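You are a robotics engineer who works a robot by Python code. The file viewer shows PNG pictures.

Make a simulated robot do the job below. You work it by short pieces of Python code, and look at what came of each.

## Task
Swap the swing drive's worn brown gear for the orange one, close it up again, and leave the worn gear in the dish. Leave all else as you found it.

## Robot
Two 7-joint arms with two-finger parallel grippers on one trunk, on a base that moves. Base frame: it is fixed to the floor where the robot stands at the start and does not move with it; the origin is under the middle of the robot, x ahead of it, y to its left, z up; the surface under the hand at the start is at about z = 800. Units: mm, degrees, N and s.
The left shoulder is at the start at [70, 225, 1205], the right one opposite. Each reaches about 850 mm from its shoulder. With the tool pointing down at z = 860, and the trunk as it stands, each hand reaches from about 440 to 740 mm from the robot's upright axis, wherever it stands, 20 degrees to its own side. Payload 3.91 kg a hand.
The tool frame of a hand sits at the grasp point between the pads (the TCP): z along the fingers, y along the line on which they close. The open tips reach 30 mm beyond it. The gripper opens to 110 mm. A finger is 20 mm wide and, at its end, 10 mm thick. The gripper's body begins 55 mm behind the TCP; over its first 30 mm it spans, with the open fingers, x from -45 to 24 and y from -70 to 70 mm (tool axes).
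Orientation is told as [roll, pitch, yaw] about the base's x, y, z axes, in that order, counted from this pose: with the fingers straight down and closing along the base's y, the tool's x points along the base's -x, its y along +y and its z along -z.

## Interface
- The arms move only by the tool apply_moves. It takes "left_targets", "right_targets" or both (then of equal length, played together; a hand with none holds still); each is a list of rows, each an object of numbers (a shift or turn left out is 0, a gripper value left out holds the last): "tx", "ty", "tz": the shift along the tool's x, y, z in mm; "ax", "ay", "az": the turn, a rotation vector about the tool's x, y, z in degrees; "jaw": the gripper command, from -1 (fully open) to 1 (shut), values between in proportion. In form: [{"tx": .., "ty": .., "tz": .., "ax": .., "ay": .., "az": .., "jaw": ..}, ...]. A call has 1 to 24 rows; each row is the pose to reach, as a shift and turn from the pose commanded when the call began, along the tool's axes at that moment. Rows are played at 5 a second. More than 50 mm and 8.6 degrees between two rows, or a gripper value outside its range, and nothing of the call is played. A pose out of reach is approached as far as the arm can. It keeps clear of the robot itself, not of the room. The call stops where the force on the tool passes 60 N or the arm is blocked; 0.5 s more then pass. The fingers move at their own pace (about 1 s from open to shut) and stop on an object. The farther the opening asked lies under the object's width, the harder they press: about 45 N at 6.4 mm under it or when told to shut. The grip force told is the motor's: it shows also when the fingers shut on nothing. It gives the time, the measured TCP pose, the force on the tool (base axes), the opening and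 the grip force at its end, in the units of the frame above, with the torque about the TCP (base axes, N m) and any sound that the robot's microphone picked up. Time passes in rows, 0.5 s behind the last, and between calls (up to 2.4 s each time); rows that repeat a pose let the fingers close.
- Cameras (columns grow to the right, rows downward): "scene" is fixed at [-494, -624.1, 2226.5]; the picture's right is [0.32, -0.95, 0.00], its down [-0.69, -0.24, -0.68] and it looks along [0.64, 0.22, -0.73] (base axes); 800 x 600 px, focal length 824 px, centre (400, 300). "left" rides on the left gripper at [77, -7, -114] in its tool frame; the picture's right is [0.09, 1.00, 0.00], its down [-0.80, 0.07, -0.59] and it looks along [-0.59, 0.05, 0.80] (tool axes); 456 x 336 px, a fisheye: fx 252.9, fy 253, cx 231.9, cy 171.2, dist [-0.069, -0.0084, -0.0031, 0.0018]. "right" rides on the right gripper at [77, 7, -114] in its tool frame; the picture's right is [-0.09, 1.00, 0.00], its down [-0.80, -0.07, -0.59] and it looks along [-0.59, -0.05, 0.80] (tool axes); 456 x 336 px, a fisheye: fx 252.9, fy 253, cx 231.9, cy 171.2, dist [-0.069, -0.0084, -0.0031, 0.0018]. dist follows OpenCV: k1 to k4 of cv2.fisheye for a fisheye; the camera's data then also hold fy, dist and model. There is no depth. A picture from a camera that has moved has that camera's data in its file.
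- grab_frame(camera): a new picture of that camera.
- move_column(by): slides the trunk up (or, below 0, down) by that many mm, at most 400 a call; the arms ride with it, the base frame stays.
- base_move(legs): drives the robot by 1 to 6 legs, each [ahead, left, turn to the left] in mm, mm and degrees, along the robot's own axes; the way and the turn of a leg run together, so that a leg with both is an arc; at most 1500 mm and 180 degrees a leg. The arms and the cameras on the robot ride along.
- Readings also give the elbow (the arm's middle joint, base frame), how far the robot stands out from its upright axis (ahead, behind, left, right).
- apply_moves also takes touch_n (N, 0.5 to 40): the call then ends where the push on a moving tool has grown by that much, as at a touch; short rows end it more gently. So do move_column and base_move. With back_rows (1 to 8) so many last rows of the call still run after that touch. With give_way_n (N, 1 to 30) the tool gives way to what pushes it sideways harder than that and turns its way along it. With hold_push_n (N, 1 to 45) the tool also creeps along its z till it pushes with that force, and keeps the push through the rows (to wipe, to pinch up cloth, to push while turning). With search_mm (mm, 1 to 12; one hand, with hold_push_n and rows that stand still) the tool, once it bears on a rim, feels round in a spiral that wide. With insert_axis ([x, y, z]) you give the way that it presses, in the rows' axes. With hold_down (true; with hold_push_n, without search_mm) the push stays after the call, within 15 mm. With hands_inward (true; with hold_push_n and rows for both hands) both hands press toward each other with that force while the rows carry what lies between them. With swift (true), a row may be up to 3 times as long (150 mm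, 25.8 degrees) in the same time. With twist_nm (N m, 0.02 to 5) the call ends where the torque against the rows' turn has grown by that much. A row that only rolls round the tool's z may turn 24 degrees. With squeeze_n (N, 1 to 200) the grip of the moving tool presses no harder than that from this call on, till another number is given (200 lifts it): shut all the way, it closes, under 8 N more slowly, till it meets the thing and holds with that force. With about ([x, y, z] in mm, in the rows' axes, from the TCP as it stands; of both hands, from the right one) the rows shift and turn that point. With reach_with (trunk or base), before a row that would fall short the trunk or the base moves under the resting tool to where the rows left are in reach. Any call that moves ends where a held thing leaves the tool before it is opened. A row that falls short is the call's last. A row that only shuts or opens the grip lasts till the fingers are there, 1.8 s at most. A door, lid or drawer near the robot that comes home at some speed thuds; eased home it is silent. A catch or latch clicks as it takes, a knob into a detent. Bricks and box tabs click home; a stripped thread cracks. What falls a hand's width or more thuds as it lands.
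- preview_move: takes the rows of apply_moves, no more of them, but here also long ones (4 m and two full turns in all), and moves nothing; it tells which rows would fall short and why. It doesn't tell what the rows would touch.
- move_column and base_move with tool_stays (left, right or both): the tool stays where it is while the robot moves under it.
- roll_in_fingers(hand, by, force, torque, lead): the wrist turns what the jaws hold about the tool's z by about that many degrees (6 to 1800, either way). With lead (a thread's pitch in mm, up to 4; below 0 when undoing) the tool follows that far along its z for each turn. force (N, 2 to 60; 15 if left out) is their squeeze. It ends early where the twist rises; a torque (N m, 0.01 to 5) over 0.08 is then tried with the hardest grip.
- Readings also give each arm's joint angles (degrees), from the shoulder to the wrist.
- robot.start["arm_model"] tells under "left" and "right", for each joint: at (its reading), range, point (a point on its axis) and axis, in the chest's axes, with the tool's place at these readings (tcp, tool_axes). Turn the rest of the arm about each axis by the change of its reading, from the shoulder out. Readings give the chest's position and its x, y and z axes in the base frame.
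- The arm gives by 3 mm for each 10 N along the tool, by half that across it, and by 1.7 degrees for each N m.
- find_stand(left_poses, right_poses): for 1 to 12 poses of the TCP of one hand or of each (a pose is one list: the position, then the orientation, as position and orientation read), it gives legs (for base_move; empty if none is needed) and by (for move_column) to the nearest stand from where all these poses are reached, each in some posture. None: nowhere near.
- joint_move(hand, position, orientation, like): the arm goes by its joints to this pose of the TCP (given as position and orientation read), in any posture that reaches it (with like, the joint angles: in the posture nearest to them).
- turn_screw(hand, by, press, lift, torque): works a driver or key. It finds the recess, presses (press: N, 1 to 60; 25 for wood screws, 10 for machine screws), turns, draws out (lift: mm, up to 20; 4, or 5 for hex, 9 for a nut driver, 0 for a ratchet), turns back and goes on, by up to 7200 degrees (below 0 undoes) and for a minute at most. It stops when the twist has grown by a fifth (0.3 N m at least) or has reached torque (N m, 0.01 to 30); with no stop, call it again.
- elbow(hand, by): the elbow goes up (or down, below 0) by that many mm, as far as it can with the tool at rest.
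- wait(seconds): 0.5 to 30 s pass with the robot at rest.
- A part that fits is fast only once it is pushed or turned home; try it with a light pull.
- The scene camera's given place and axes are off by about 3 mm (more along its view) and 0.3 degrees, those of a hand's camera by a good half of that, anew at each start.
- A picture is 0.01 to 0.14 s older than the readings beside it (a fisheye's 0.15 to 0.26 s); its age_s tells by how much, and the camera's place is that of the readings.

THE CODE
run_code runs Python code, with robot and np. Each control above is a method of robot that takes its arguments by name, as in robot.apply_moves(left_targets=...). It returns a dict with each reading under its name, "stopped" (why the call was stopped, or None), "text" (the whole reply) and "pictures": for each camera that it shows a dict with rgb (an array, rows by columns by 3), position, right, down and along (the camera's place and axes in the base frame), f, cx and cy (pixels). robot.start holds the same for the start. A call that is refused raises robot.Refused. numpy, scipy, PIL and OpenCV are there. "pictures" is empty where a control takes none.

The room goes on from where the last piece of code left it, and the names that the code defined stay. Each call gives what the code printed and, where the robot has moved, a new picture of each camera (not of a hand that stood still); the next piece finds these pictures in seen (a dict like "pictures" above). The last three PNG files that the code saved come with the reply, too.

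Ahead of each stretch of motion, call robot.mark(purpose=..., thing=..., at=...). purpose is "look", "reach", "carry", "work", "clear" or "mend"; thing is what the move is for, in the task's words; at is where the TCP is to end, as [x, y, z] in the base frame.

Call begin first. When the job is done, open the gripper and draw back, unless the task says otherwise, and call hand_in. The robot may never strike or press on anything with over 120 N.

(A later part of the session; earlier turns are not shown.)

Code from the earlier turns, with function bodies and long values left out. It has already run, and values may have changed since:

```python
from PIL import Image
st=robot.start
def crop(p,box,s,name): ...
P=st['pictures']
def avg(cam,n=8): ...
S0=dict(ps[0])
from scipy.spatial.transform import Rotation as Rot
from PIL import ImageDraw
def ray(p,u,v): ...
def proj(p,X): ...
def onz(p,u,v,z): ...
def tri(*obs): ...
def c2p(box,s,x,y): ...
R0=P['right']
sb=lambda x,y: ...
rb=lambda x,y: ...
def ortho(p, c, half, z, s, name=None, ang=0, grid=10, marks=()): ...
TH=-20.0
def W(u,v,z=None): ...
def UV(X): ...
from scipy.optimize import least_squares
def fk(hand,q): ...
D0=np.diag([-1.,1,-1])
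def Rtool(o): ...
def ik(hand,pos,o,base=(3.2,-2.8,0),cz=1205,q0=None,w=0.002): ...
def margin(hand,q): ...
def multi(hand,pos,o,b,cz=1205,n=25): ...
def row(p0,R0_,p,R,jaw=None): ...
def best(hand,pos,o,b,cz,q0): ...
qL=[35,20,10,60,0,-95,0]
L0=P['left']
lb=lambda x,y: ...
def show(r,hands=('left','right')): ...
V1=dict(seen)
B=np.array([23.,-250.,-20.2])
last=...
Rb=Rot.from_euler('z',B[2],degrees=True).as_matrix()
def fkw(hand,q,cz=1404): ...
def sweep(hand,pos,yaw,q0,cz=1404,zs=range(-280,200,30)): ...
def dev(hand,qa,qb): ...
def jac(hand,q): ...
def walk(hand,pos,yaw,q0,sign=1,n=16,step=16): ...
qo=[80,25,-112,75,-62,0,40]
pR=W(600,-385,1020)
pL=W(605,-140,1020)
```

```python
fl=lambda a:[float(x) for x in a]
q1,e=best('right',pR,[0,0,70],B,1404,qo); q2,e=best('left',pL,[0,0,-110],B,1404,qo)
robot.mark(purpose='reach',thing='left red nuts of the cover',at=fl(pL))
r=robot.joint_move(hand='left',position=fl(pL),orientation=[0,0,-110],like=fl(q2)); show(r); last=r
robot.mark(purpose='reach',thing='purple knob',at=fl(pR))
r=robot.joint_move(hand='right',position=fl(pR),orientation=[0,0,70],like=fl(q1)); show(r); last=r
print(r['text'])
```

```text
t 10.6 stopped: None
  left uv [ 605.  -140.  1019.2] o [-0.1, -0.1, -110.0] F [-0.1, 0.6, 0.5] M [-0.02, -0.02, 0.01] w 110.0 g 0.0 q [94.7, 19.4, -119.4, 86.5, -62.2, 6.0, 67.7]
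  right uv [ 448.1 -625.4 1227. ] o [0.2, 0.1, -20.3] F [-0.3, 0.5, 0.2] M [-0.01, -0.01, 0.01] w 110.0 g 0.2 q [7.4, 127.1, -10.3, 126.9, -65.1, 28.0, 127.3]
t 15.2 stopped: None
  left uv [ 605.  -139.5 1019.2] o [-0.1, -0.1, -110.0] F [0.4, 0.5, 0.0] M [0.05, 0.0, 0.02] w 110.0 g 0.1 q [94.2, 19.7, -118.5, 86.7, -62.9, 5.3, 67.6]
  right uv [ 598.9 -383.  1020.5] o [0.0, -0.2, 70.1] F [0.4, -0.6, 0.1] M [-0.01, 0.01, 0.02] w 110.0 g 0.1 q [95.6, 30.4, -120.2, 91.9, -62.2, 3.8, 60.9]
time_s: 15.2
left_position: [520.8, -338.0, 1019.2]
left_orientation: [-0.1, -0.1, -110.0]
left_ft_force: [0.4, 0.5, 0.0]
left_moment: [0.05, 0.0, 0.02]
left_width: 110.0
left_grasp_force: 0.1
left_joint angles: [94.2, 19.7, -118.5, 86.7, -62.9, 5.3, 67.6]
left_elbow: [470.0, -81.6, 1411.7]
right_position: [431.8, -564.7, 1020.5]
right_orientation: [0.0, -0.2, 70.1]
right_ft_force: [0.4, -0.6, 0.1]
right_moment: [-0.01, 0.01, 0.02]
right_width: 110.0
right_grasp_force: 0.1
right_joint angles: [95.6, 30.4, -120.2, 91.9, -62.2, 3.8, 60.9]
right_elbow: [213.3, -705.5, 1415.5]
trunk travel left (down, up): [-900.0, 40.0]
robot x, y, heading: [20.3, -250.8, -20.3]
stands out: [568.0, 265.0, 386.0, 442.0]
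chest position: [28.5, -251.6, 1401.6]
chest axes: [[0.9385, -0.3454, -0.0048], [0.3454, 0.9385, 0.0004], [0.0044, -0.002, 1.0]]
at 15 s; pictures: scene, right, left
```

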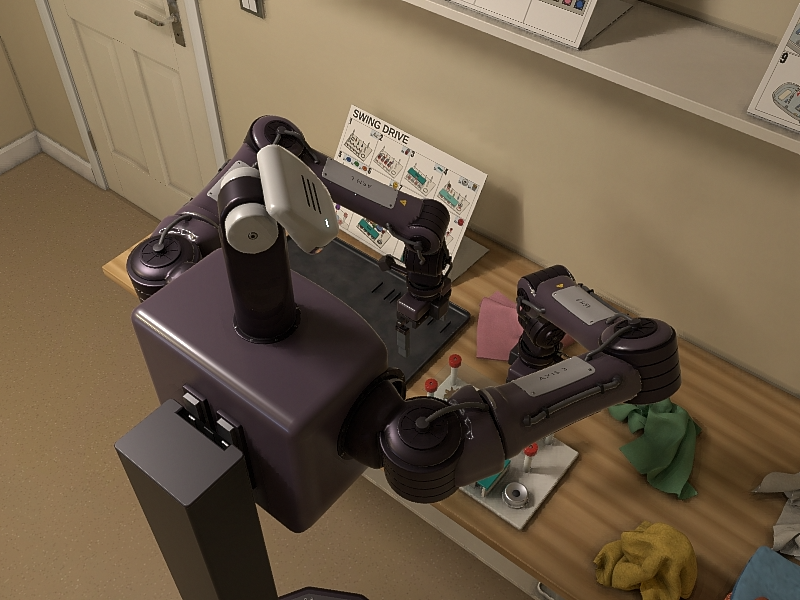

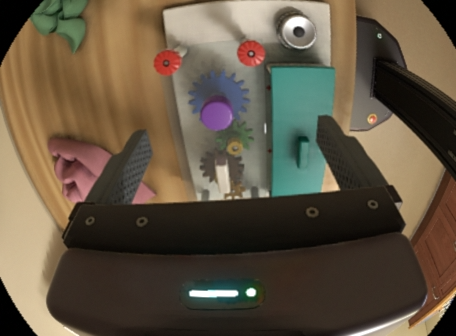

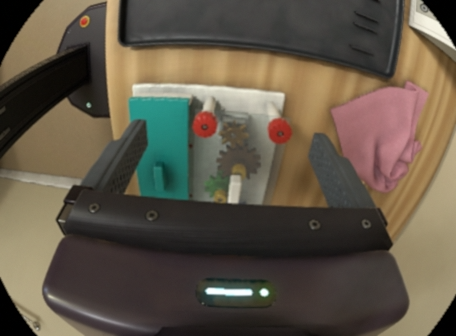

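```python
def pic(cam,n=4):
    ps=[robot.grab_frame(camera=cam)['pictures'][cam] for i in range(n)]
    p=dict(ps[-1]); p['rgb']=np.mean([q['rgb'].astype(float) for q in ps],0); return p
R2=pic('right'); L2=pic('left')
crop(R2,(140,20,290,205),6,'a.png')
crop(L2,(175,75,315,210),7,'b.png')
crop(V1['left'],(130,65,300,200),6,'c.png')
for p in (R2,L2): print({k:v for k,v in p.items() if k!='rgb'})
```

```text
{'position': array([ 400.2, -637.5, 1135.7]), 'right': array([-0.9,  0.4,  0. ]), 'down': array([0.3, 0.7, 0.6]), 'along': array([ 0.3,  0.5, -0.8]), 'f': 252.9, 'cx': 231.9, 'cy': 171.2, 'fy': 253.0, 'dist': array([-0.1, -0. , -0. ,  0. ]), 'model': 'fisheye', 'age_s': 0.168}
{'position': array([ 540.8, -264.7, 1134.9]), 'right': array([ 1. , -0.3, -0. ]), 'down': array([-0.2, -0.8,  0.6]), 'along': array([-0.2, -0.6, -0.8]), 'f': 252.9, 'cx': 231.9, 'cy': 171.2, 'fy': 253.0, 'dist': array([-0.1, -0. , -0. ,  0. ]), 'model': 'fisheye', 'age_s': 0.233}
at 15 s; pictures: a.png, b.png, c.png
```

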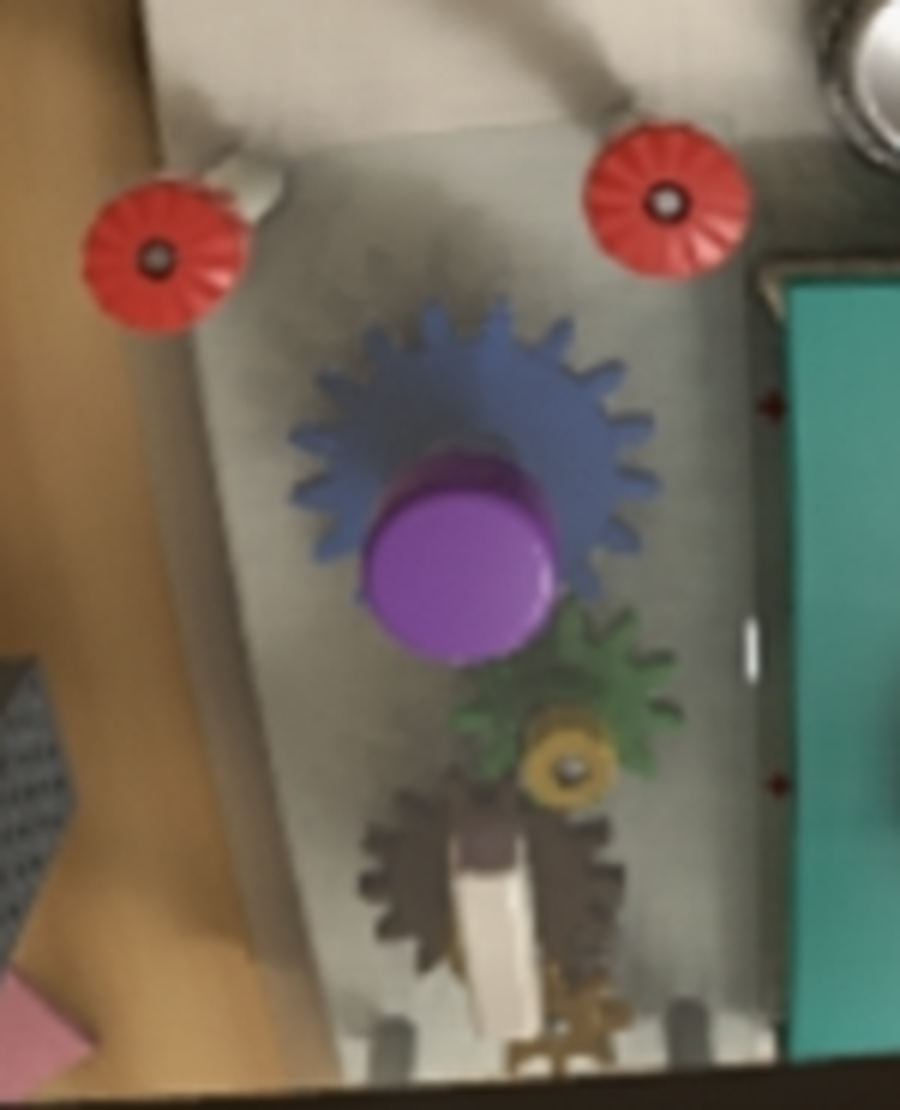

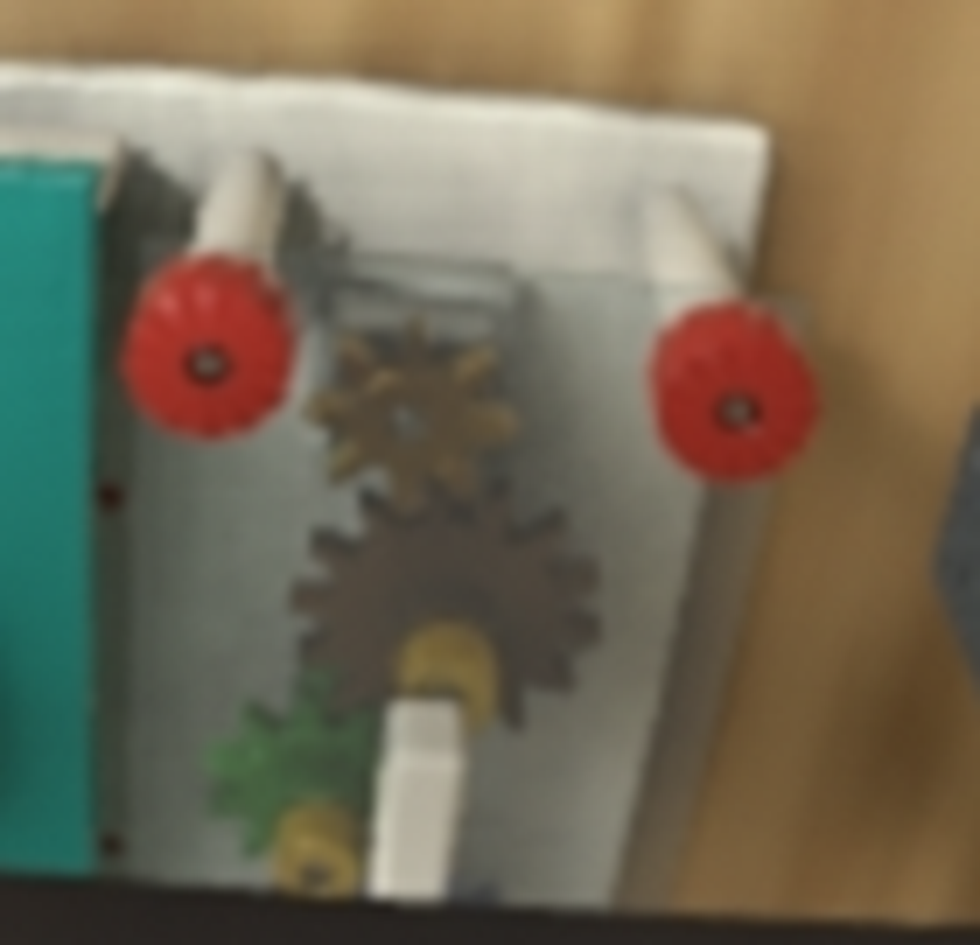

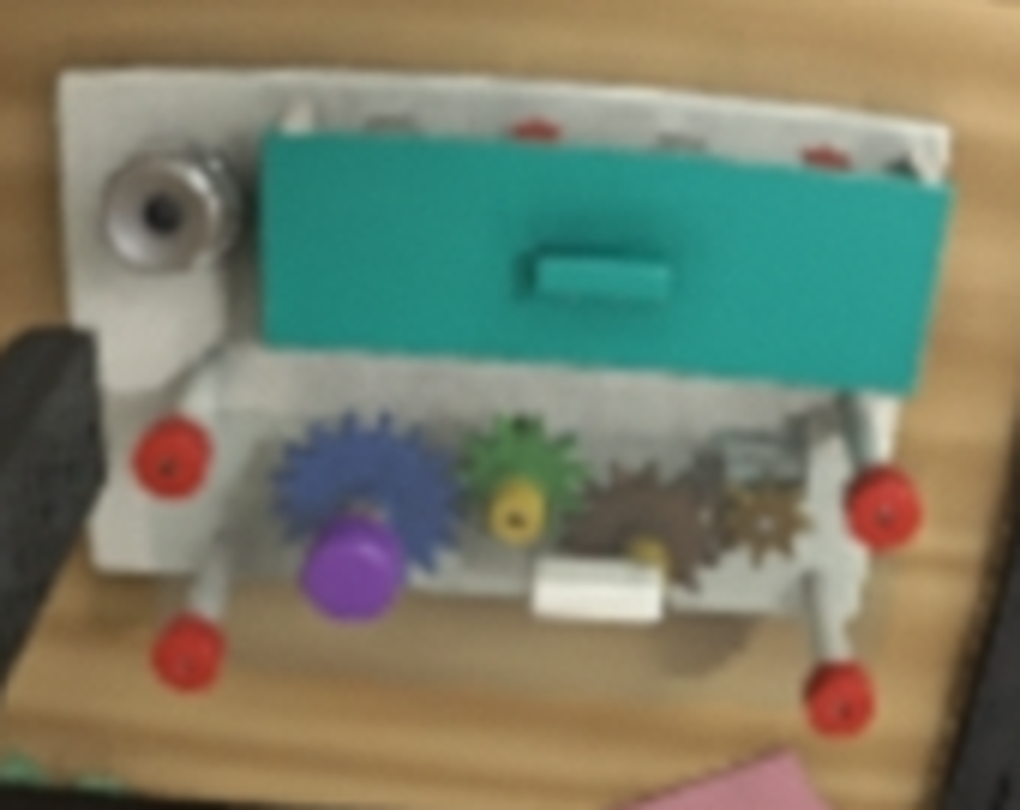

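```python
S1=V1['scene']; L1=V1['left']; R1=V1['right']
r2=lambda x,y:c2p((140,20),6,x,y); l2=lambda x,y:c2p((175,75),7,x,y); l1=lambda x,y:c2p((130,65),6,x,y)
OBS={'NR':[(S0,*sb(605,584)),(R0,*rb(120,491)),(R2,*r2(666,202)),(L1,*l1(168,466))],
'FR':[(S0,*sb(718,443)),(R2,*r2(156,259)),(L1,*l1(186,662))],
'NL':[(R0,*rb(820,645)),(L2,*l2(208,364)),(L1,*l1(885,515))],
'FL':[(S0,*sb(226,143)),(L2,*l2(738,410)),(L1,*l1(843,709))],
'knob':[(S0,*sb(526,423)),(R2,*r2(457,577)),(L1,*l1(351,580))],
'gcol':[(S0,*sb(384,412)),(R0,*rb(449,586)),(R2,*r2(571,768)),(L2,*l2(316,876)),(L1,*l1(516,519))],
'pin':[(R0,*rb(693,620)),(R2,*r2(560,1027)),(L2,*l2(405,420)),(L1,*l1(766,523))]}
for n,o in OBS.items():
    X,e=tri(*o); print(n,UV(X),e)
def orthoUV(p,u,v,half,z,s,name=None,marks=(),grid=10):
    im=ortho(p,W(u,v),half,z,s,None,ang=TH,grid=0,marks=[np.r_[W(m[0],m[1]),m[2:]] for m in marks]); d=ImageDraw.Draw(im)
    for x in np.arange(np.ceil((u-half)/grid)*grid,u+half,grid):
        y=(half-(x-u))*s; d.line([(0,y),(8,y)],fill='cyan'); d.text((10,y-5),'%d'%x,fill='cyan')
    for y in np.arange(np.ceil((v-half)/grid)*grid,v+half,grid):
        x=(half-(y-v))*s; d.line([(x,0),(x,8)],fill='cyan'); d.text((x-10,10),'%d'%y,fill='cyan')
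    if name: im.save(name)
    return im
orthoUV(R2,605,-350,100,905,5,'a.png'); orthoUV(L2,605,-240,100,905,5,'b.png')
crop(S0,(470,395,570,475),10,'c.png')
```

```text
NR [ 577.2 -417.5  897. ] [7.5 1.  4.4 2.7]
FR [ 658.3 -417.3  897.8] [7.4 5.5 2.2]
NL [ 579.3 -182.5  897.8] [1.4 1.  0.6]
FL [ 656.4 -180.3  901.9] [6.2 3.3 3.9]
knob [ 617.7 -354.5  897.8] [6.9 3.8 3.6]
gcol [ 601.9 -301.8  877.6] [8.2 0.8 3.9 1.8 2.6]
pin [ 613.5 -214.5  852.5] [1.2 1.3 1.  0.4]
at 15 s; pictures: a.png, b.png, c.png
```

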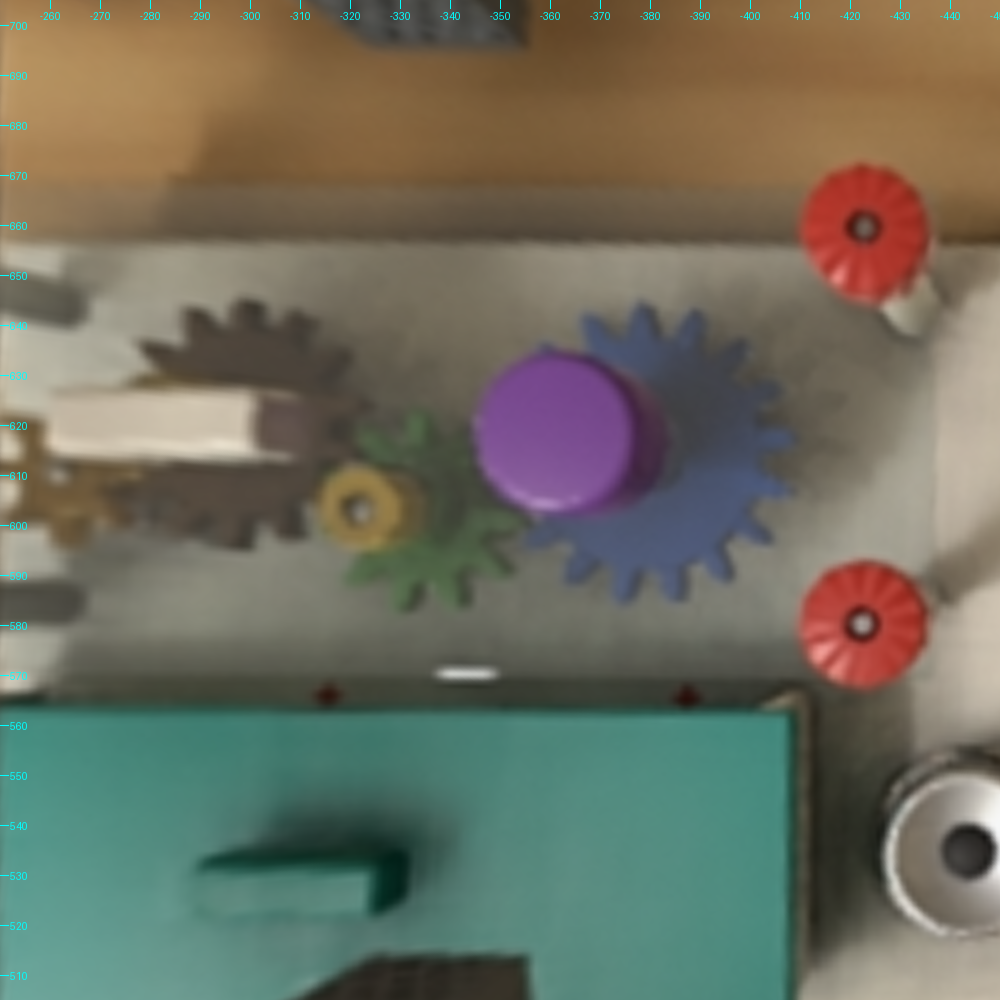

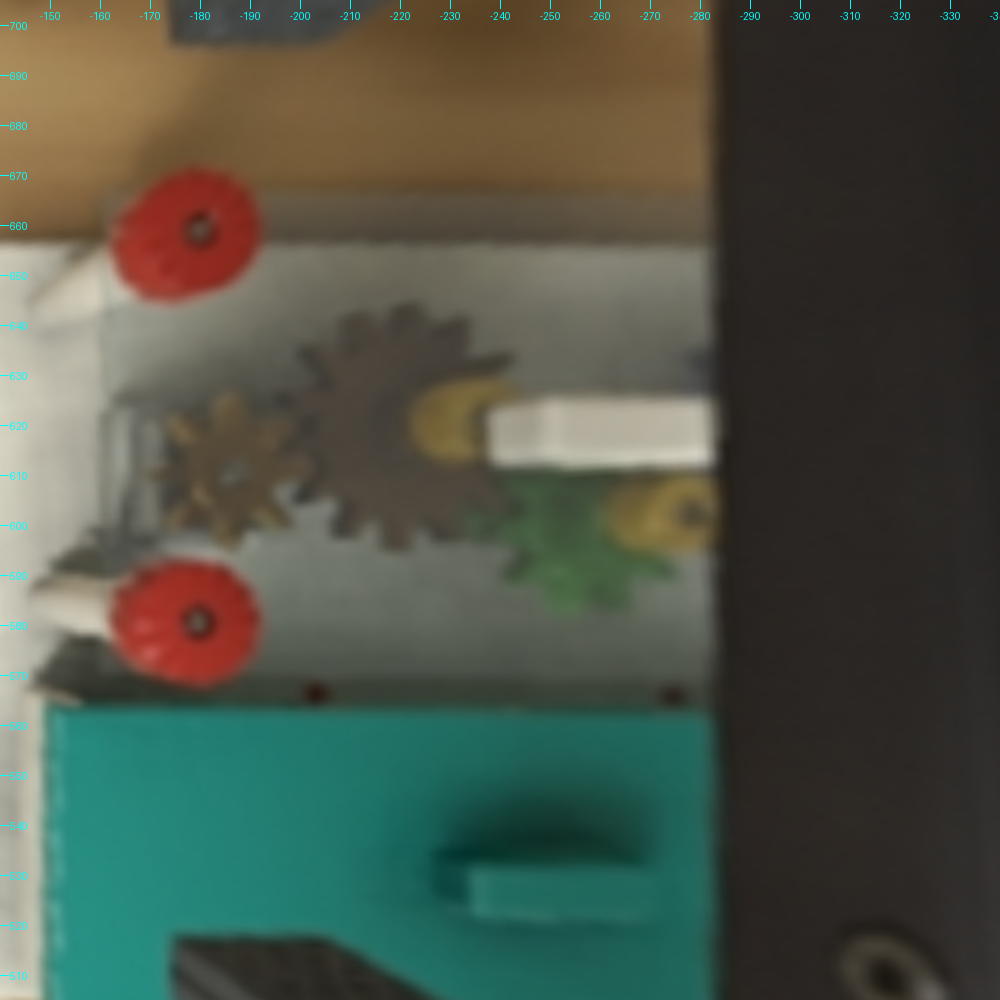

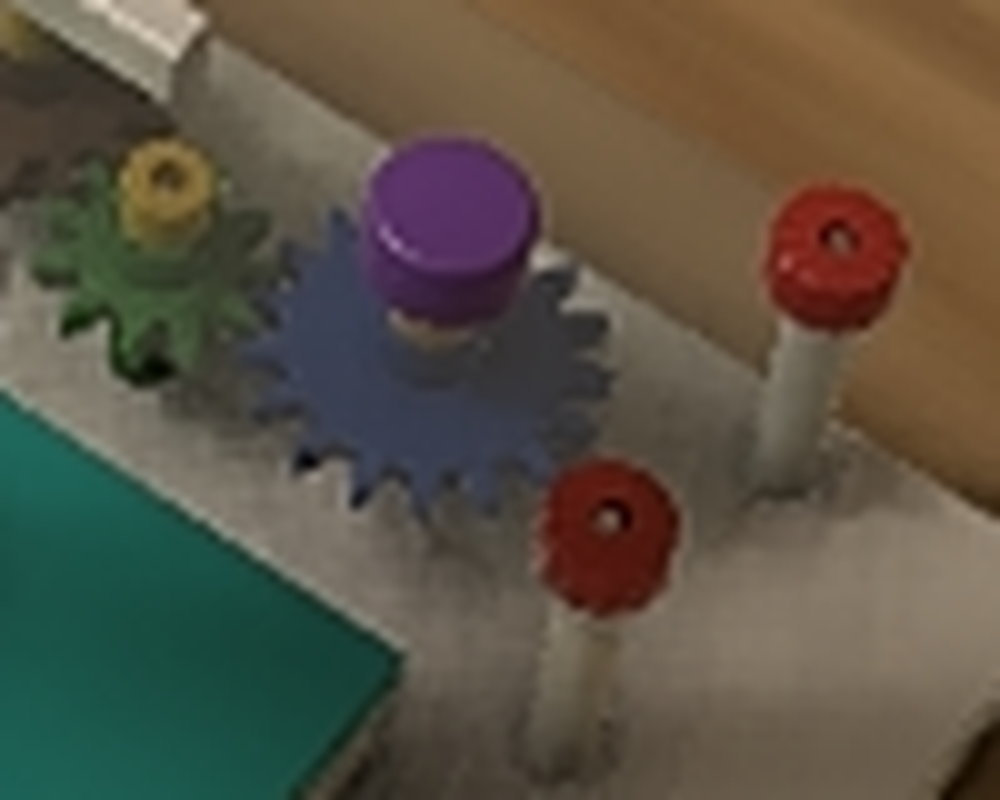

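```python
CAMOF={}
def tag(p,c): CAMOF[id(p)]=c; return p
for p,c in [(S0,'scene'),(S1,'scene'),(R0,'right'),(R1,'right'),(R2,'right'),(L0,'left'),(L1,'left'),(L2,'left')]: tag(p,c)
def adj(p,x):
    A=np.array([p['right'],p['down'],p['along']]).T
    A2=A@Rot.from_rotvec(np.radians(x[3:6])).as_matrix(); q=dict(p)
    q['position']=np.array(p['position'])+A@x[:3]; q['right'],q['down'],q['along']=A2.T; return q
def BA(OBS,extra=None,verbose=True):
    views=[]; 
    for o in OBS.values():
        for ob in o:
            if not any(ob[0] is v for v in views): views.append(ob[0])
    vi={id(v):i for i,v in enumerate(views)}; names=list(OBS); cams=['scene','left','right']
    X0=np.array([tri(*OBS[n])[0] for n in names])
    def un(x): return x[:18].reshape(3,6),x[18:18+6*len(views)].reshape(-1,6),x[18+6*len(views):].reshape(-1,3)
    sc=np.array([[3,3,6,.3,.3,.3],[1.5,1.5,2.5,.17,.17,.17],[1.5,1.5,2.5,.17,.17,.17]])
    def f(x):
        C,Vv,X=un(x); res=[(C/sc).ravel()]
        pv=[adj(v,C[cams.index(CAMOF[id(v)])]+Vv[i]) for i,v in enumerate(views)]
        for i,v in enumerate(views): res.append(Vv[i]/(np.array([.8,.8,.8,.13,.13,.13])*(0.01 if CAMOF[id(v)]=='scene' else v.get('sig',1))))
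        for k,n in enumerate(names):
            for ob in OBS[n]: res.append((proj(pv[vi[id(ob[0])]],X[k])-np.array(ob[1:3]))/(0.5 if len(ob)<4 else ob[3]))
        return np.concatenate(res)
    s=least_squares(f,np.r_[np.zeros(18+6*len(views)),X0.ravel()],loss='soft_l1',f_scale=2)
    C,Vv,X=un(s.x); cov=np.linalg.inv(s.jac.T@s.jac); sd=un(np.sqrt(np.diag(cov)))
    if verbose:
        print('cost',2*s.cost/len(s.fun)); 
        for i,c in enumerate(cams): print(c,C[i].round(2).tolist(),'+-',sd[0][i].round(2).tolist())
        for k,n in enumerate(names): print(n,UV(X[k]),'+-',sd[2][k])
    return dict(zip(cams,C)),{id(v):adj(v,C[cams.index(CAMOF[id(v)])]+Vv[i]) for i,v in enumerate(views)},dict(zip(names,X))
OBS['spk']=[(S0,*sb(532,817)),(R0,*rb(164,236)),(L1,*l1(161,211)),(R2,298,32.0)]
OBS['bNR']=[(S0,*sb(553,985)),(R0,*rb(104,95)),(L1,*l1(60,73))]
OBS['bFL']=[(L2,*l2(768,128)),(L1,*l1(856,612))]
OBS['tFR']=[(S0,*sb(500,655)),(R0,*rb(232,378)),(L1,*l1(267,342)),(R2,*r2(788,285))]
OBS['tFL']=[(R0,*rb(868,518)),(L1,*l1(915,392)),(L2,*l2(100,165))]
OBS['h1']=[(R2,*r2(510,1038)),(L2,*l2(424,752))]
OBS['h2']=[(R2,*r2(490,872)),(L1,*l1(534,600))]
del OBS['bFL']
CO,PV,PT=BA(OBS)
crop(R2,(260,0,340,70),8,'a.png'); crop(R1,(290,45,440,165),7,'b.png')
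```

```text
cost 0.17021751326561538
scene [0.81, -0.12, -1.51, 0.01, 0.34, 0.08] +- [2.91, 2.84, 5.38, 0.11, 0.11, 0.2]
left [0.16, -0.77, -0.93, -0.0, 0.04, 0.03] +- [1.1, 1.28, 1.86, 0.14, 0.14, 0.14]
right [-0.15, 0.43, 0.57, 0.03, 0.01, -0.02] +- [1.05, 1.28, 1.62, 0.16, 0.14, 0.14]
NR [ 579.3 -419.8  895.3] +- [1.  1.2 2.2]
FR [ 662.3 -419.8  894.1] +- [1.4 1.3 3.1]
NL [ 580.1 -182.2  895.9] +- [1.  1.  2.2]
FL [ 661.8 -182.5  896.5] +- [1.2 1.1 2.6]
knob [ 619.  -357.5  899.2] +- [1.1 1.1 2.5]
gcol [ 603.5 -303.6  876.3] +- [1.  1.  2.2]
pin [ 613.5 -214.   851.8] +- [1.1 1.  2.4]
spk [ 515.  -436.5  828.6] +- [1.2 1.3 2.4]
bNR [ 466.7 -478.2  814.7] +- [1.5 1.5 2.8]
tFR [ 554.3 -394.4  851.6] +- [1.1 1.2 2.4]
tFL [ 556.3 -167.8  850.2] +- [1.1 1.1 2.5]
h1 [ 620.2 -252.5  898.2] +- [1.  1.1 2.1]
h2 [ 620.1 -295.9  899.7] +- [1.2 1.2 2.6]
at 15 s; pictures: a.png, b.png
```

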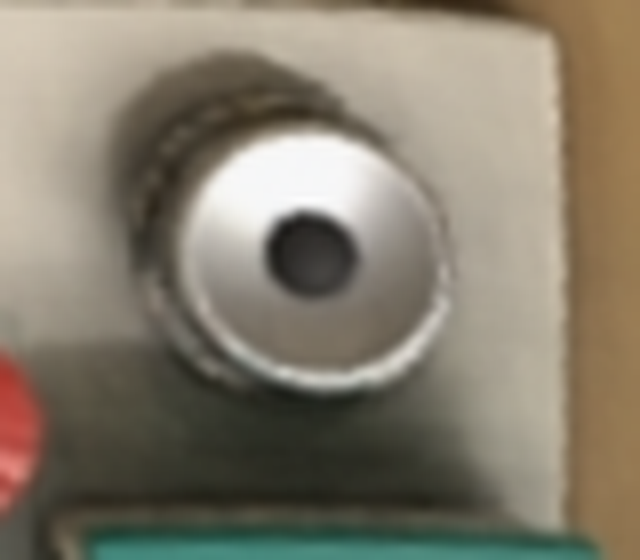

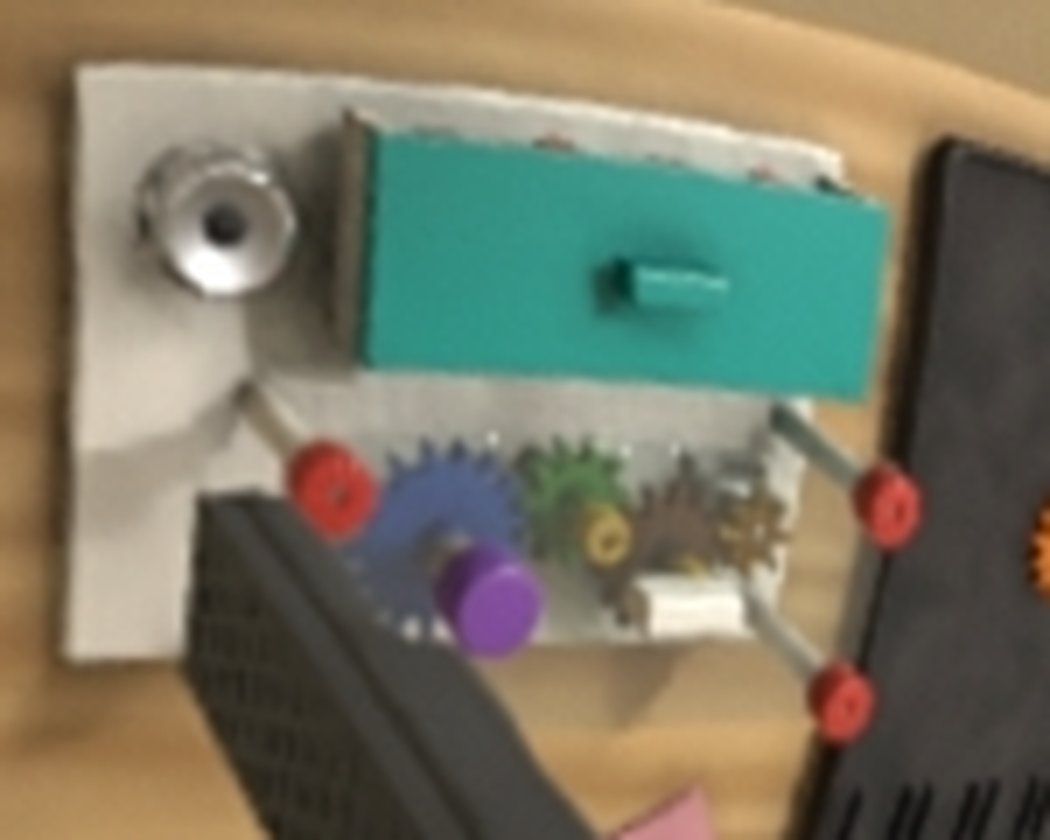

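```python
from scipy.interpolate import PchipInterpolator
CMD={'right':[pR.copy(),Rtool([0,0,70])],'left':[pL.copy(),Rtool([0,0,-110])]}
jw=lambda w: float(np.clip(1-2*w/110,-1,1))
def yawof(R): return Rot.from_matrix(R@D0).as_euler('xyz',degrees=True)
def plan(hand,wps,speed=160,rs=35,n=None,rad=25):
    # wps: list of (u,v,z[,yaw]); rounded polyline, eased in and out
    p0,R0_=CMD[hand]; y0=yawof(R0_)[2]; pts=[np.r_[p0,y0]]
    for w in wps: pts.append(np.r_[W(*w[:3]),w[3] if len(w)>3 else pts[-1][3]])
    dense=[pts[0]]
    for i in range(1,len(pts)-1):
        a,b,c=pts[i-1],pts[i],pts[i+1]; la=np.linalg.norm((b-a)[:3]);lc=np.linalg.norm((c-b)[:3])
        s=b+(a-b)*min(rad/max(la,1e-6),.45); e=b+(c-b)*min(rad/max(lc,1e-6),.45)
        for t in np.linspace(0,1,12): dense.append((1-t)**2*s+2*t*(1-t)*b+t*t*e)
    dense.append(pts[-1]); dense=np.array(dense); dd=np.diff(dense,axis=0)
    cost=np.r_[0,np.cumsum(np.maximum(np.linalg.norm(dd[:,:3],axis=1)/speed,abs(dd[:,3])/rs)+1e-9)]
    if n is None: n=int(np.clip(np.ceil(cost[-1]*5*1.25)+1,2,24))
    t=np.arange(1,n+1)/n; e=.2
    s=np.where(t<e,t*t/(2*e),np.where(t>1-e,1-e-(1-t)**2/(2*e),t-e/2))/(1-e)
    Q=np.array([np.interp(s*cost[-1],cost,dense[:,k]) for k in range(4)]).T
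    return [(q[:3],Rtool([0,0,q[3]])) for q in Q]
def rows_of(hand,poses,w=None,wfrom=0):
    p0,R0_=CMD[hand]; return [row(p0,R0_,p,R,jw(w) if (w is not None and i>=wfrom) else None) for i,(p,R) in enumerate(poses)]
LOG=[]
def sync(hand,r):
    CMD[hand]=[np.array(r[hand+'_position'],float),Rtool(r[hand+'_orientation'])]
def play(d,quiet=False,**kw):
    # d: hand -> (poses, width, wfrom)
    global last
    n=max(len(v[0]) for v in d.values()); a={}
    for h,v in d.items():
        ps=list(v[0])+[v[0][-1]]*(n-len(v[0])); a[h+'_targets']=rows_of(h,ps,*v[1:])
    r=robot.apply_moves(**a,**kw); last=r
    for h,v in d.items():
        if r['stopped'] or 'hold_push_n' in kw or 'give_way_n' in kw: sync(h,r)
        else: CMD[h]=[np.array(v[0][-1][0]),v[0][-1][1]]
        LOG.append((r['time_s'],h,UV(CMD[h][0]),UV(np.array(r[h+'_position'])),r[h+'_orientation'],r[h+'_ft_force']))
    if not quiet:
        show(r,list(d)); 
        for h in d: print('   cmd',UV(CMD[h][0]),yawof(CMD[h][1]))
        ex=[l for l in r['text'].split('\n') if not l.startswith(('left_','right_','time_s','trunk','robot x','stands','chest'))]
        if ex: print('   ',ex)
    return r
def go(hand,wps,w=None,wfrom=0,speed=160,rs=35,n=None,rad=25,hold=0,**kw):
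    ps=plan(hand,wps,speed,rs,n,rad); return play({hand:(ps+[ps[-1]]*hold,w,wfrom)},**kw)
def grip(hand,w,n=1,**kw): return play({hand:([tuple(CMD[hand])]*n,w,0)},**kw)
def mark(purpose,thing,u,v,z): robot.mark(purpose=purpose,thing=thing,at=fl(W(u,v,z)))
# camera in the tool frame
MNT={}
for h,p in (('right',R2),('left',L2)):
    Rt=Rtool(last[h+'_orientation']); q=dict(p); q['position']=Rt.T@(p['position']-np.array(last[h+'_position']))
    for k in ('right','down','along'): q[k]=Rt.T@p[k]
    MNT[h]=q; print(h,[np.round(q[k],4).tolist() for k in ('position','right','down','along')])
def overlay(p,lines,box,s,name):
    im=crop(p,box,s,name); d=ImageDraw.Draw(im)
    for Ls in lines:
        uv=(np.atleast_2d(proj(p,Ls))-np.array(box[:2])+.5)*s-.5
        if len(uv)==1: d.ellipse([uv[0,0]-2,uv[0,1]-2,uv[0,0]+2,uv[0,1]+2],fill='cyan')
        else: d.line([tuple(x) for x in uv],fill='cyan')
    im.save(name); return im
def fingers(w):
    out=[]
    for sg in (-1,1):
        y=sg*w/2; out.append([(10,y,z) for z in np.linspace(-20,30,8)]+[(-10,y,z) for z in np.linspace(30,-20,8)]); out.append([(10,y,30),(10,y+sg*10,30),(10,y+sg*10,10)])
    return out
overlay(MNT['right'],fingers(110),(80,95,390,215),4,'a.png'); overlay(MNT['left'],fingers(110),(80,95,390,215),4,'b.png')
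```

```text
right [[78.8064, 4.9335, -115.4758], [-0.0883, 0.996, -0.0008], [-0.8014, -0.0715, -0.5938], [-0.5916, -0.0518, 0.8046]]
left [[75.5178, -6.4784, -115.8208], [0.0883, 0.9961, -0.0008], [-0.8016, 0.0706, -0.5936], [-0.5912, 0.0531, 0.8047]]
at 15 s; pictures: a.png, b.png
```

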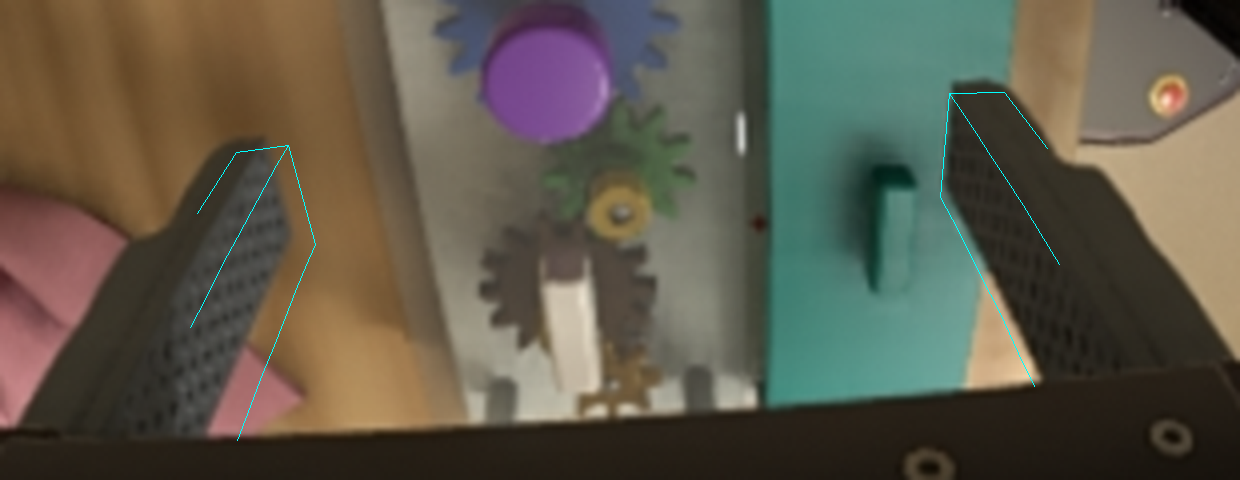

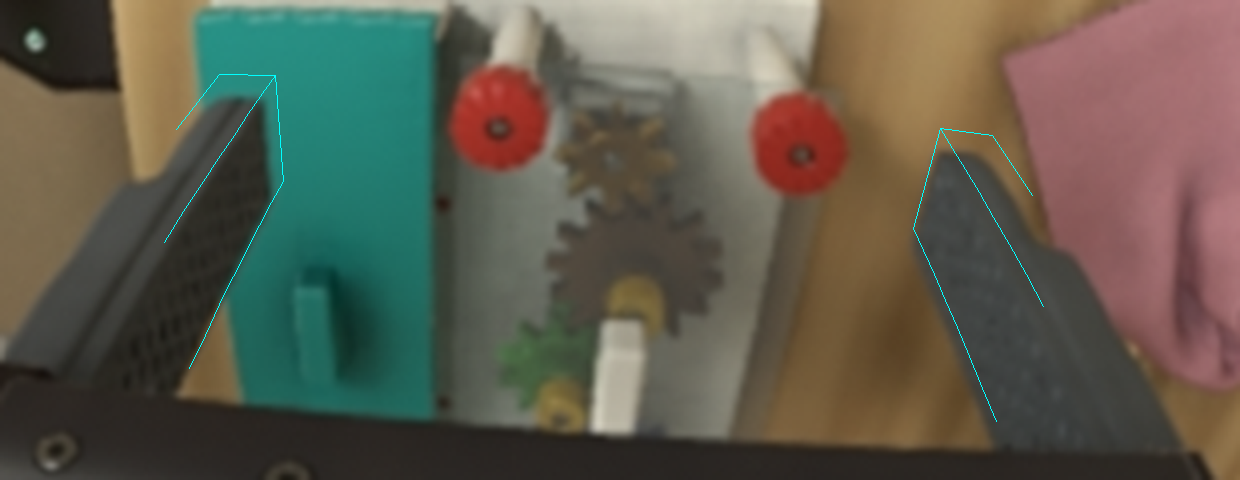

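```python
for h in ('right','left'):
    p=P[h]; Rt=Rtool(st[h+'_orientation']); print(h,Rt.T@(p['position']-np.array(st[h+'_position'])),[np.round(Rt.T@p[k],4).tolist() for k in ('right','down','along')])
def nominal(h,p):
    s=1 if h=='right' else -1; q=dict(p)
    al=np.array([-0.5914,-0.0524*s,0.8046]); ri=np.array([-0.0883*s,0.9961,0.]); al/=np.linalg.norm(al); ri-=al*(al@ri); ri/=np.linalg.norm(ri)
    q['position']=np.array([77,7.*s,-114]); q['right']=ri; q['along']=al; q['down']=np.cross(al,ri); return q
print(nominal('right',R2)['down'])
def gam(p,g=0.6):
    q=dict(p); q['rgb']=255*(np.asarray(p['rgb'],float)/255)**g; return q
ims=[crop(gam(R1),(90,115,170,235),7,'x.png'),crop(gam(R2),(300,105,380,225),7,'x.png')]
o=Image.new('RGB',(1120,840)); o.paste(ims[0],(0,0)); o.paste(ims[1],(560,0)); o.save('a.png')
ims=[crop(gam(L1),(85,105,165,225),7,'x.png'),crop(gam(L2),(295,115,375,235),7,'x.png')]
o=Image.new('RGB',(1120,840)); o.paste(ims[0],(0,0)); o.paste(ims[1],(560,0)); o.save('b.png')
```

```text
right [  75.4    5.9 -116.2] [[-0.0877, 0.9961, 0.0015], [-0.8008, -0.0697, -0.5949], [-0.5925, -0.0533, 0.8038]]
left [  77.8   -8.  -114.9] [[0.0886, 0.9961, 0.0003], [-0.8002, 0.0714, -0.5956], [-0.5932, 0.0525, 0.8033]]
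[-0.8 -0.1 -0.6]
at 15 s; pictures: a.png, x.png, b.png
```

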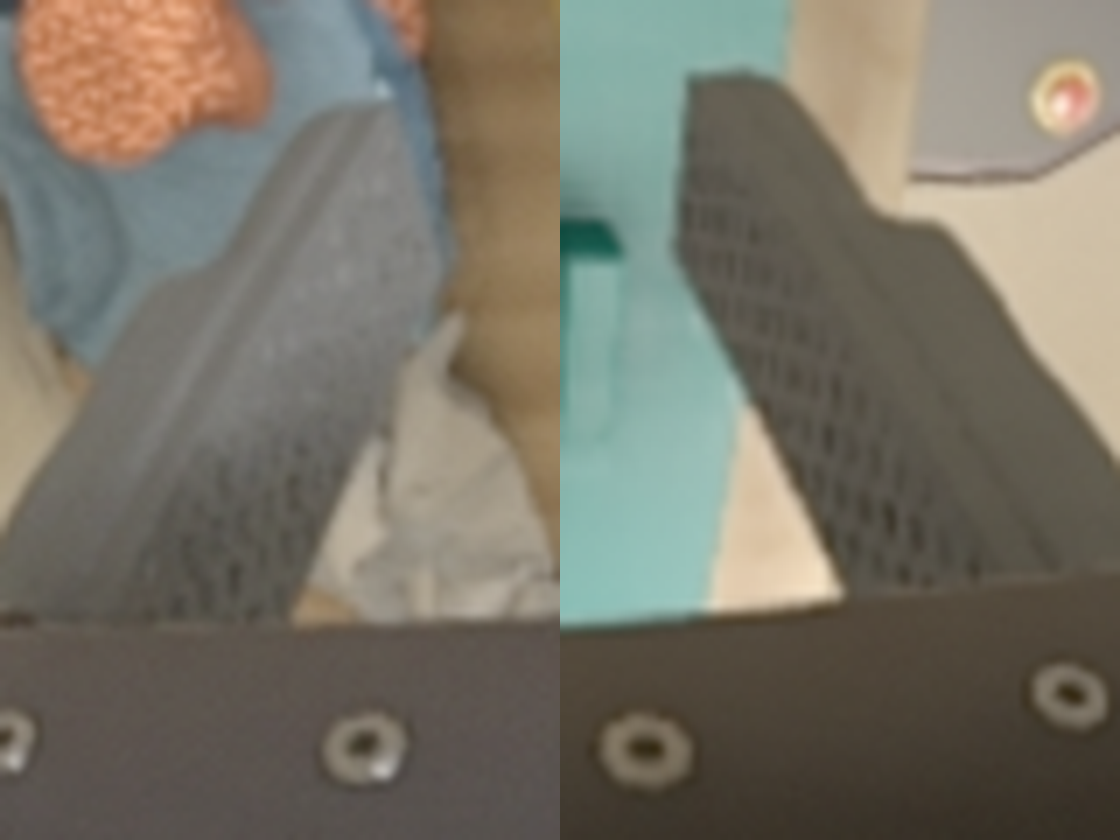

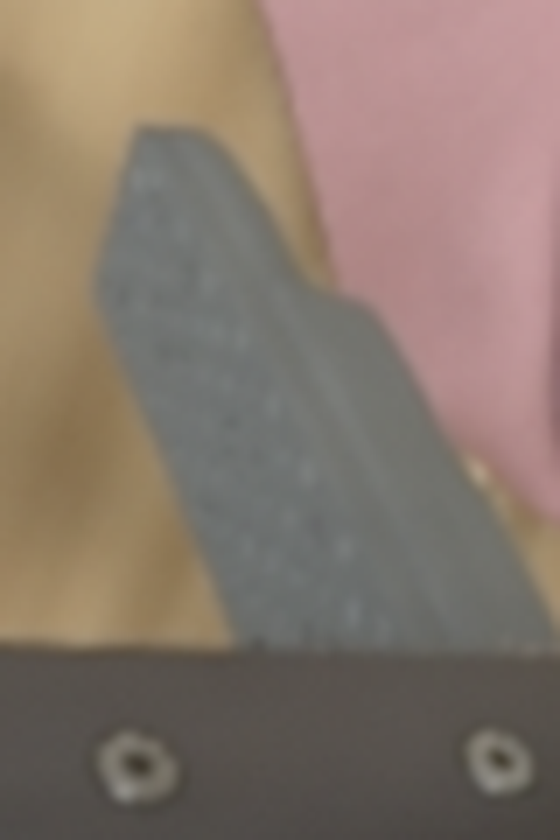

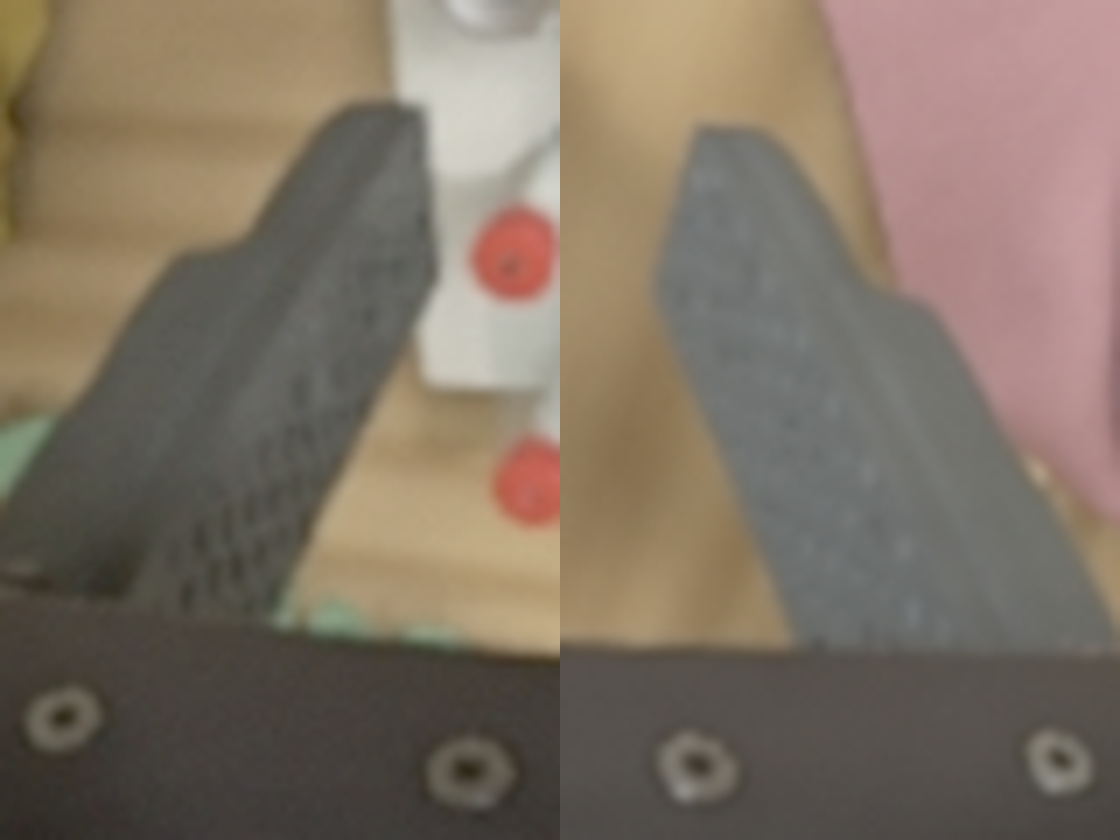

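```python
FO={'right':dict(tip=[((1,-1),c2p((90,115),7,392,97)),((-1,-1),c2p((90,115),7,446,268)),((1,1),c2p((300,105),7,128,73)),((-1,1),c2p((300,105),7,113,252))],
  edge=[(-1,c2p((90,115),7,290,622)),(1,c2p((300,105),7,283,595))],
  scr=[((0,-1),c2p((90,115),7,363,745)),((1,-1),c2p((90,115),7,3,738)),((0,1),c2p((300,105),7,85,748)),((1,1),c2p((300,105),7,510,693))]),
 'left':dict(tip=[((1,-1),c2p((85,105),7,425,102)),((-1,-1),c2p((85,105),7,438,280)),((1,1),c2p((295,115),7,138,124)),((-1,1),c2p((295,115),7,95,285))],
  edge=[(-1,c2p((85,105),7,272,622)),(1,c2p((295,115),7,235,645))],
  scr=[((0,-1),c2p((85,105),7,470,770)),((1,-1),c2p((85,105),7,63,718)),((0,1),c2p((295,115),7,137,765)),((1,1),c2p((295,115),7,500,760))])}
NOM={h:nominal(h,R2) for h in ('right','left')}
def fres(C,g):
    res=[]
    for i,h in enumerate(('left','right')):
        p=adj(NOM[h],C[i]); o=FO[h]
        for (sx,sy),uv in o['tip']: res+=list((proj(p,[sx*g[0],sy*g[1],g[2]])-uv)/.5)
        for sy,uv in o['edge']:
            c=proj(p,[[-g[0],sy*g[1],z] for z in np.linspace(30,-40,30)]); res.append((np.interp(uv[1],c[:,1],c[:,0])-uv[0])/.6)
        for (k,sy),uv in o['scr']: res+=list((proj(p,[g[3],sy*g[4+k],g[6]])-uv)/.25)
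    return np.array(res)
def f(x):
    C=x[:12].reshape(2,6); g=x[12:]
    return np.r_[fres(C,g),(C/np.array([1.8,1.8,2.5,.18,.18,.18])).ravel(),(g[:3]-[10,55,30])/[.7,.5,.5],(g[3]-24)/2]
s=least_squares(f,np.r_[np.zeros(12),10,55,30,24,25,45,-58]); sd=np.sqrt(np.diag(np.linalg.inv(s.jac.T@s.jac)))
print(s.cost*2,len(s.fun)); print(np.round(s.x,2).tolist()); print(np.round(sd,2).tolist()); print(s.fun)
MN={h:adj(NOM[h],s.x[6*i:6*i+6]) for i,h in enumerate(('left','right'))}
for h in MN: print(h,MN[h]['position'])
Cf=s.x[:12].reshape(2,6).copy(); Gf=s.x[12:].copy()
```

```text
17.816581363002353 52
[1.32, -0.87, 0.18, 0.04, 0.1, 0.08, -0.02, 0.42, 3.58, -0.16, -0.07, -0.02, 9.55, 55.48, 29.86, 23.94, 24.52, 44.74, -64.34]
[0.26, 0.46, 1.15, 0.13, 0.1, 0.06, 0.29, 0.45, 1.12, 0.13, 0.11, 0.06, 0.14, 0.39, 0.48, 1.17, 0.58, 1.05, 1.29]
[ 0.4 -0.2  1.  -0.7 -0.1 -0.6 -1.1  1.3 -0.2  0.8 -0.6  0.5  0.3 -0.2  0.5  0.1 -0.4 -0.3  0.9  0.4 -0.8  0.3 -0.  -0.   0.1  0.5 -0.1  0.7  1.  -0.5 -1.1
  0.4 -0.  -0.1 -0.4  0.1  0.7 -0.5  0.1  0.2  0.6  0.4 -0.   0.2  1.4 -0.9 -0.4 -0.1 -0.6  1.  -0.3 -0. ]
left [  77.7   -5.7 -113.3]
right [  74.5    6.8 -111.4]
at 15 s; pictures: none, as the robot has not moved
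```

```python
def place(p,h,pos,R):
    q=dict(p); m=MN[h]; q['position']=np.array(pos)+R@m['position']
    for k in ('right','down','along'): q[k]=R@m[k]
    q['tp']=np.array(pos); q['tR']=R; return tag(q,h)
KEEP=[]
def view(h,n=4):
    q=place(pic(h,n),h,*CMD[h]); KEEP.append(q); return q
def fromtold(p,h):
    A=np.array([p['right'],p['down'],p['along']]).T; N=np.array([NOM[h][k] for k in ('right','down','along')]).T
    R=Rot.from_matrix(A@N.T).as_matrix(); return np.array(p['position'])-R@NOM[h]['position'],R
new={}
for p,h in [(R0,'right'),(L1,'left')]: new[id(p)]=place(p,h,*fromtold(p,h))
for p,h in [(R2,'right'),(L2,'left')]: new[id(p)]=place(p,h,*CMD[h]); new[id(p)]['sig']=.7
OB2={n:[(new.get(id(o[0]),o[0]),)+tuple(o[1:]) for o in obs] for n,obs in OBS.items()}
import inspect
CO,PV,PT=BA(OB2)
R2c=new[id(R2)]; L2c=new[id(L2)]
mark('reach','purple knob',619.5,-357.5,916.5)
r=go('right',[(619.5,-357.5,975),(619.5,-357.5,950)],w=52,speed=120)
R3=view('right')
def circ(u,v,z,r): return [np.r_[W(u+r*np.cos(a),v+r*np.sin(a)),z] for a in np.linspace(0,2*np.pi,37)]
overlay(R3,[circ(619.5,-357.5,900,16),circ(619.5,-357.5,883.5,16),circ(603.5,-303.6,876.3,9)],(130,20,330,200),5,'a.png')
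```

```text
cost 0.2157423175533199
scene [0.77, 0.02, -0.73, -0.02, 0.33, 0.11] +- [2.91, 2.83, 5.33, 0.11, 0.11, 0.2]
left [-0.32, -0.5, 0.11, -0.02, -0.03, 0.01] +- [1.06, 1.25, 1.84, 0.14, 0.14, 0.14]
right [-0.16, -0.1, -1.26, 0.09, 0.03, 0.01] +- [1.01, 1.27, 1.61, 0.16, 0.14, 0.14]
NR [ 579.4 -419.4  893.2] +- [1.  1.1 2.1]
FR [ 662.  -419.6  892.4] +- [1.3 1.2 3. ]
NL [ 580.6 -181.6  893.3] +- [1.  0.9 2.2]
FL [ 662.4 -181.9  893.9] +- [1.1 1.1 2.6]
knob [ 619.1 -357.3  896.8] +- [1.  1.1 2.5]
gcol [ 604.  -303.2  873.5] +- [0.9 1.  2.1]
pin [ 614.2 -213.6  848.6] +- [1.  1.  2.4]
spk [ 515.3 -436.1  826.1] +- [1.2 1.2 2.3]
bNR [ 466.7 -477.9  812.3] +- [1.5 1.4 2.8]
tFR [ 554.6 -394.   849.1] +- [1.  1.1 2.3]
tFL [ 556.8 -167.   847.5] +- [1.  1.  2.4]
h1 [ 620.7 -252.3  895.1] +- [0.9 1.1 2.1]
h2 [ 620.5 -295.6  896.9] +- [1.1 1.2 2.5]
t 17.4 stopped: None
  right uv [ 620.4 -357.2  949.5] o [-0.1, 0.2, 70.1] F [-0.3, -0.7, 0.0] M [0.03, 0.03, 0.01] w 51.6 g 0.2 q [86.0, 20.7, -121.3, 77.1, -57.3, 3.0, 58.0]
   cmd [ 619.5 -357.5  950. ] [ 0.  0. 70.]
    ["right joints allow a turn about the tool's z of: [130.0, -240.0]"]
at 17 s; pictures: scene, right, a.png
```

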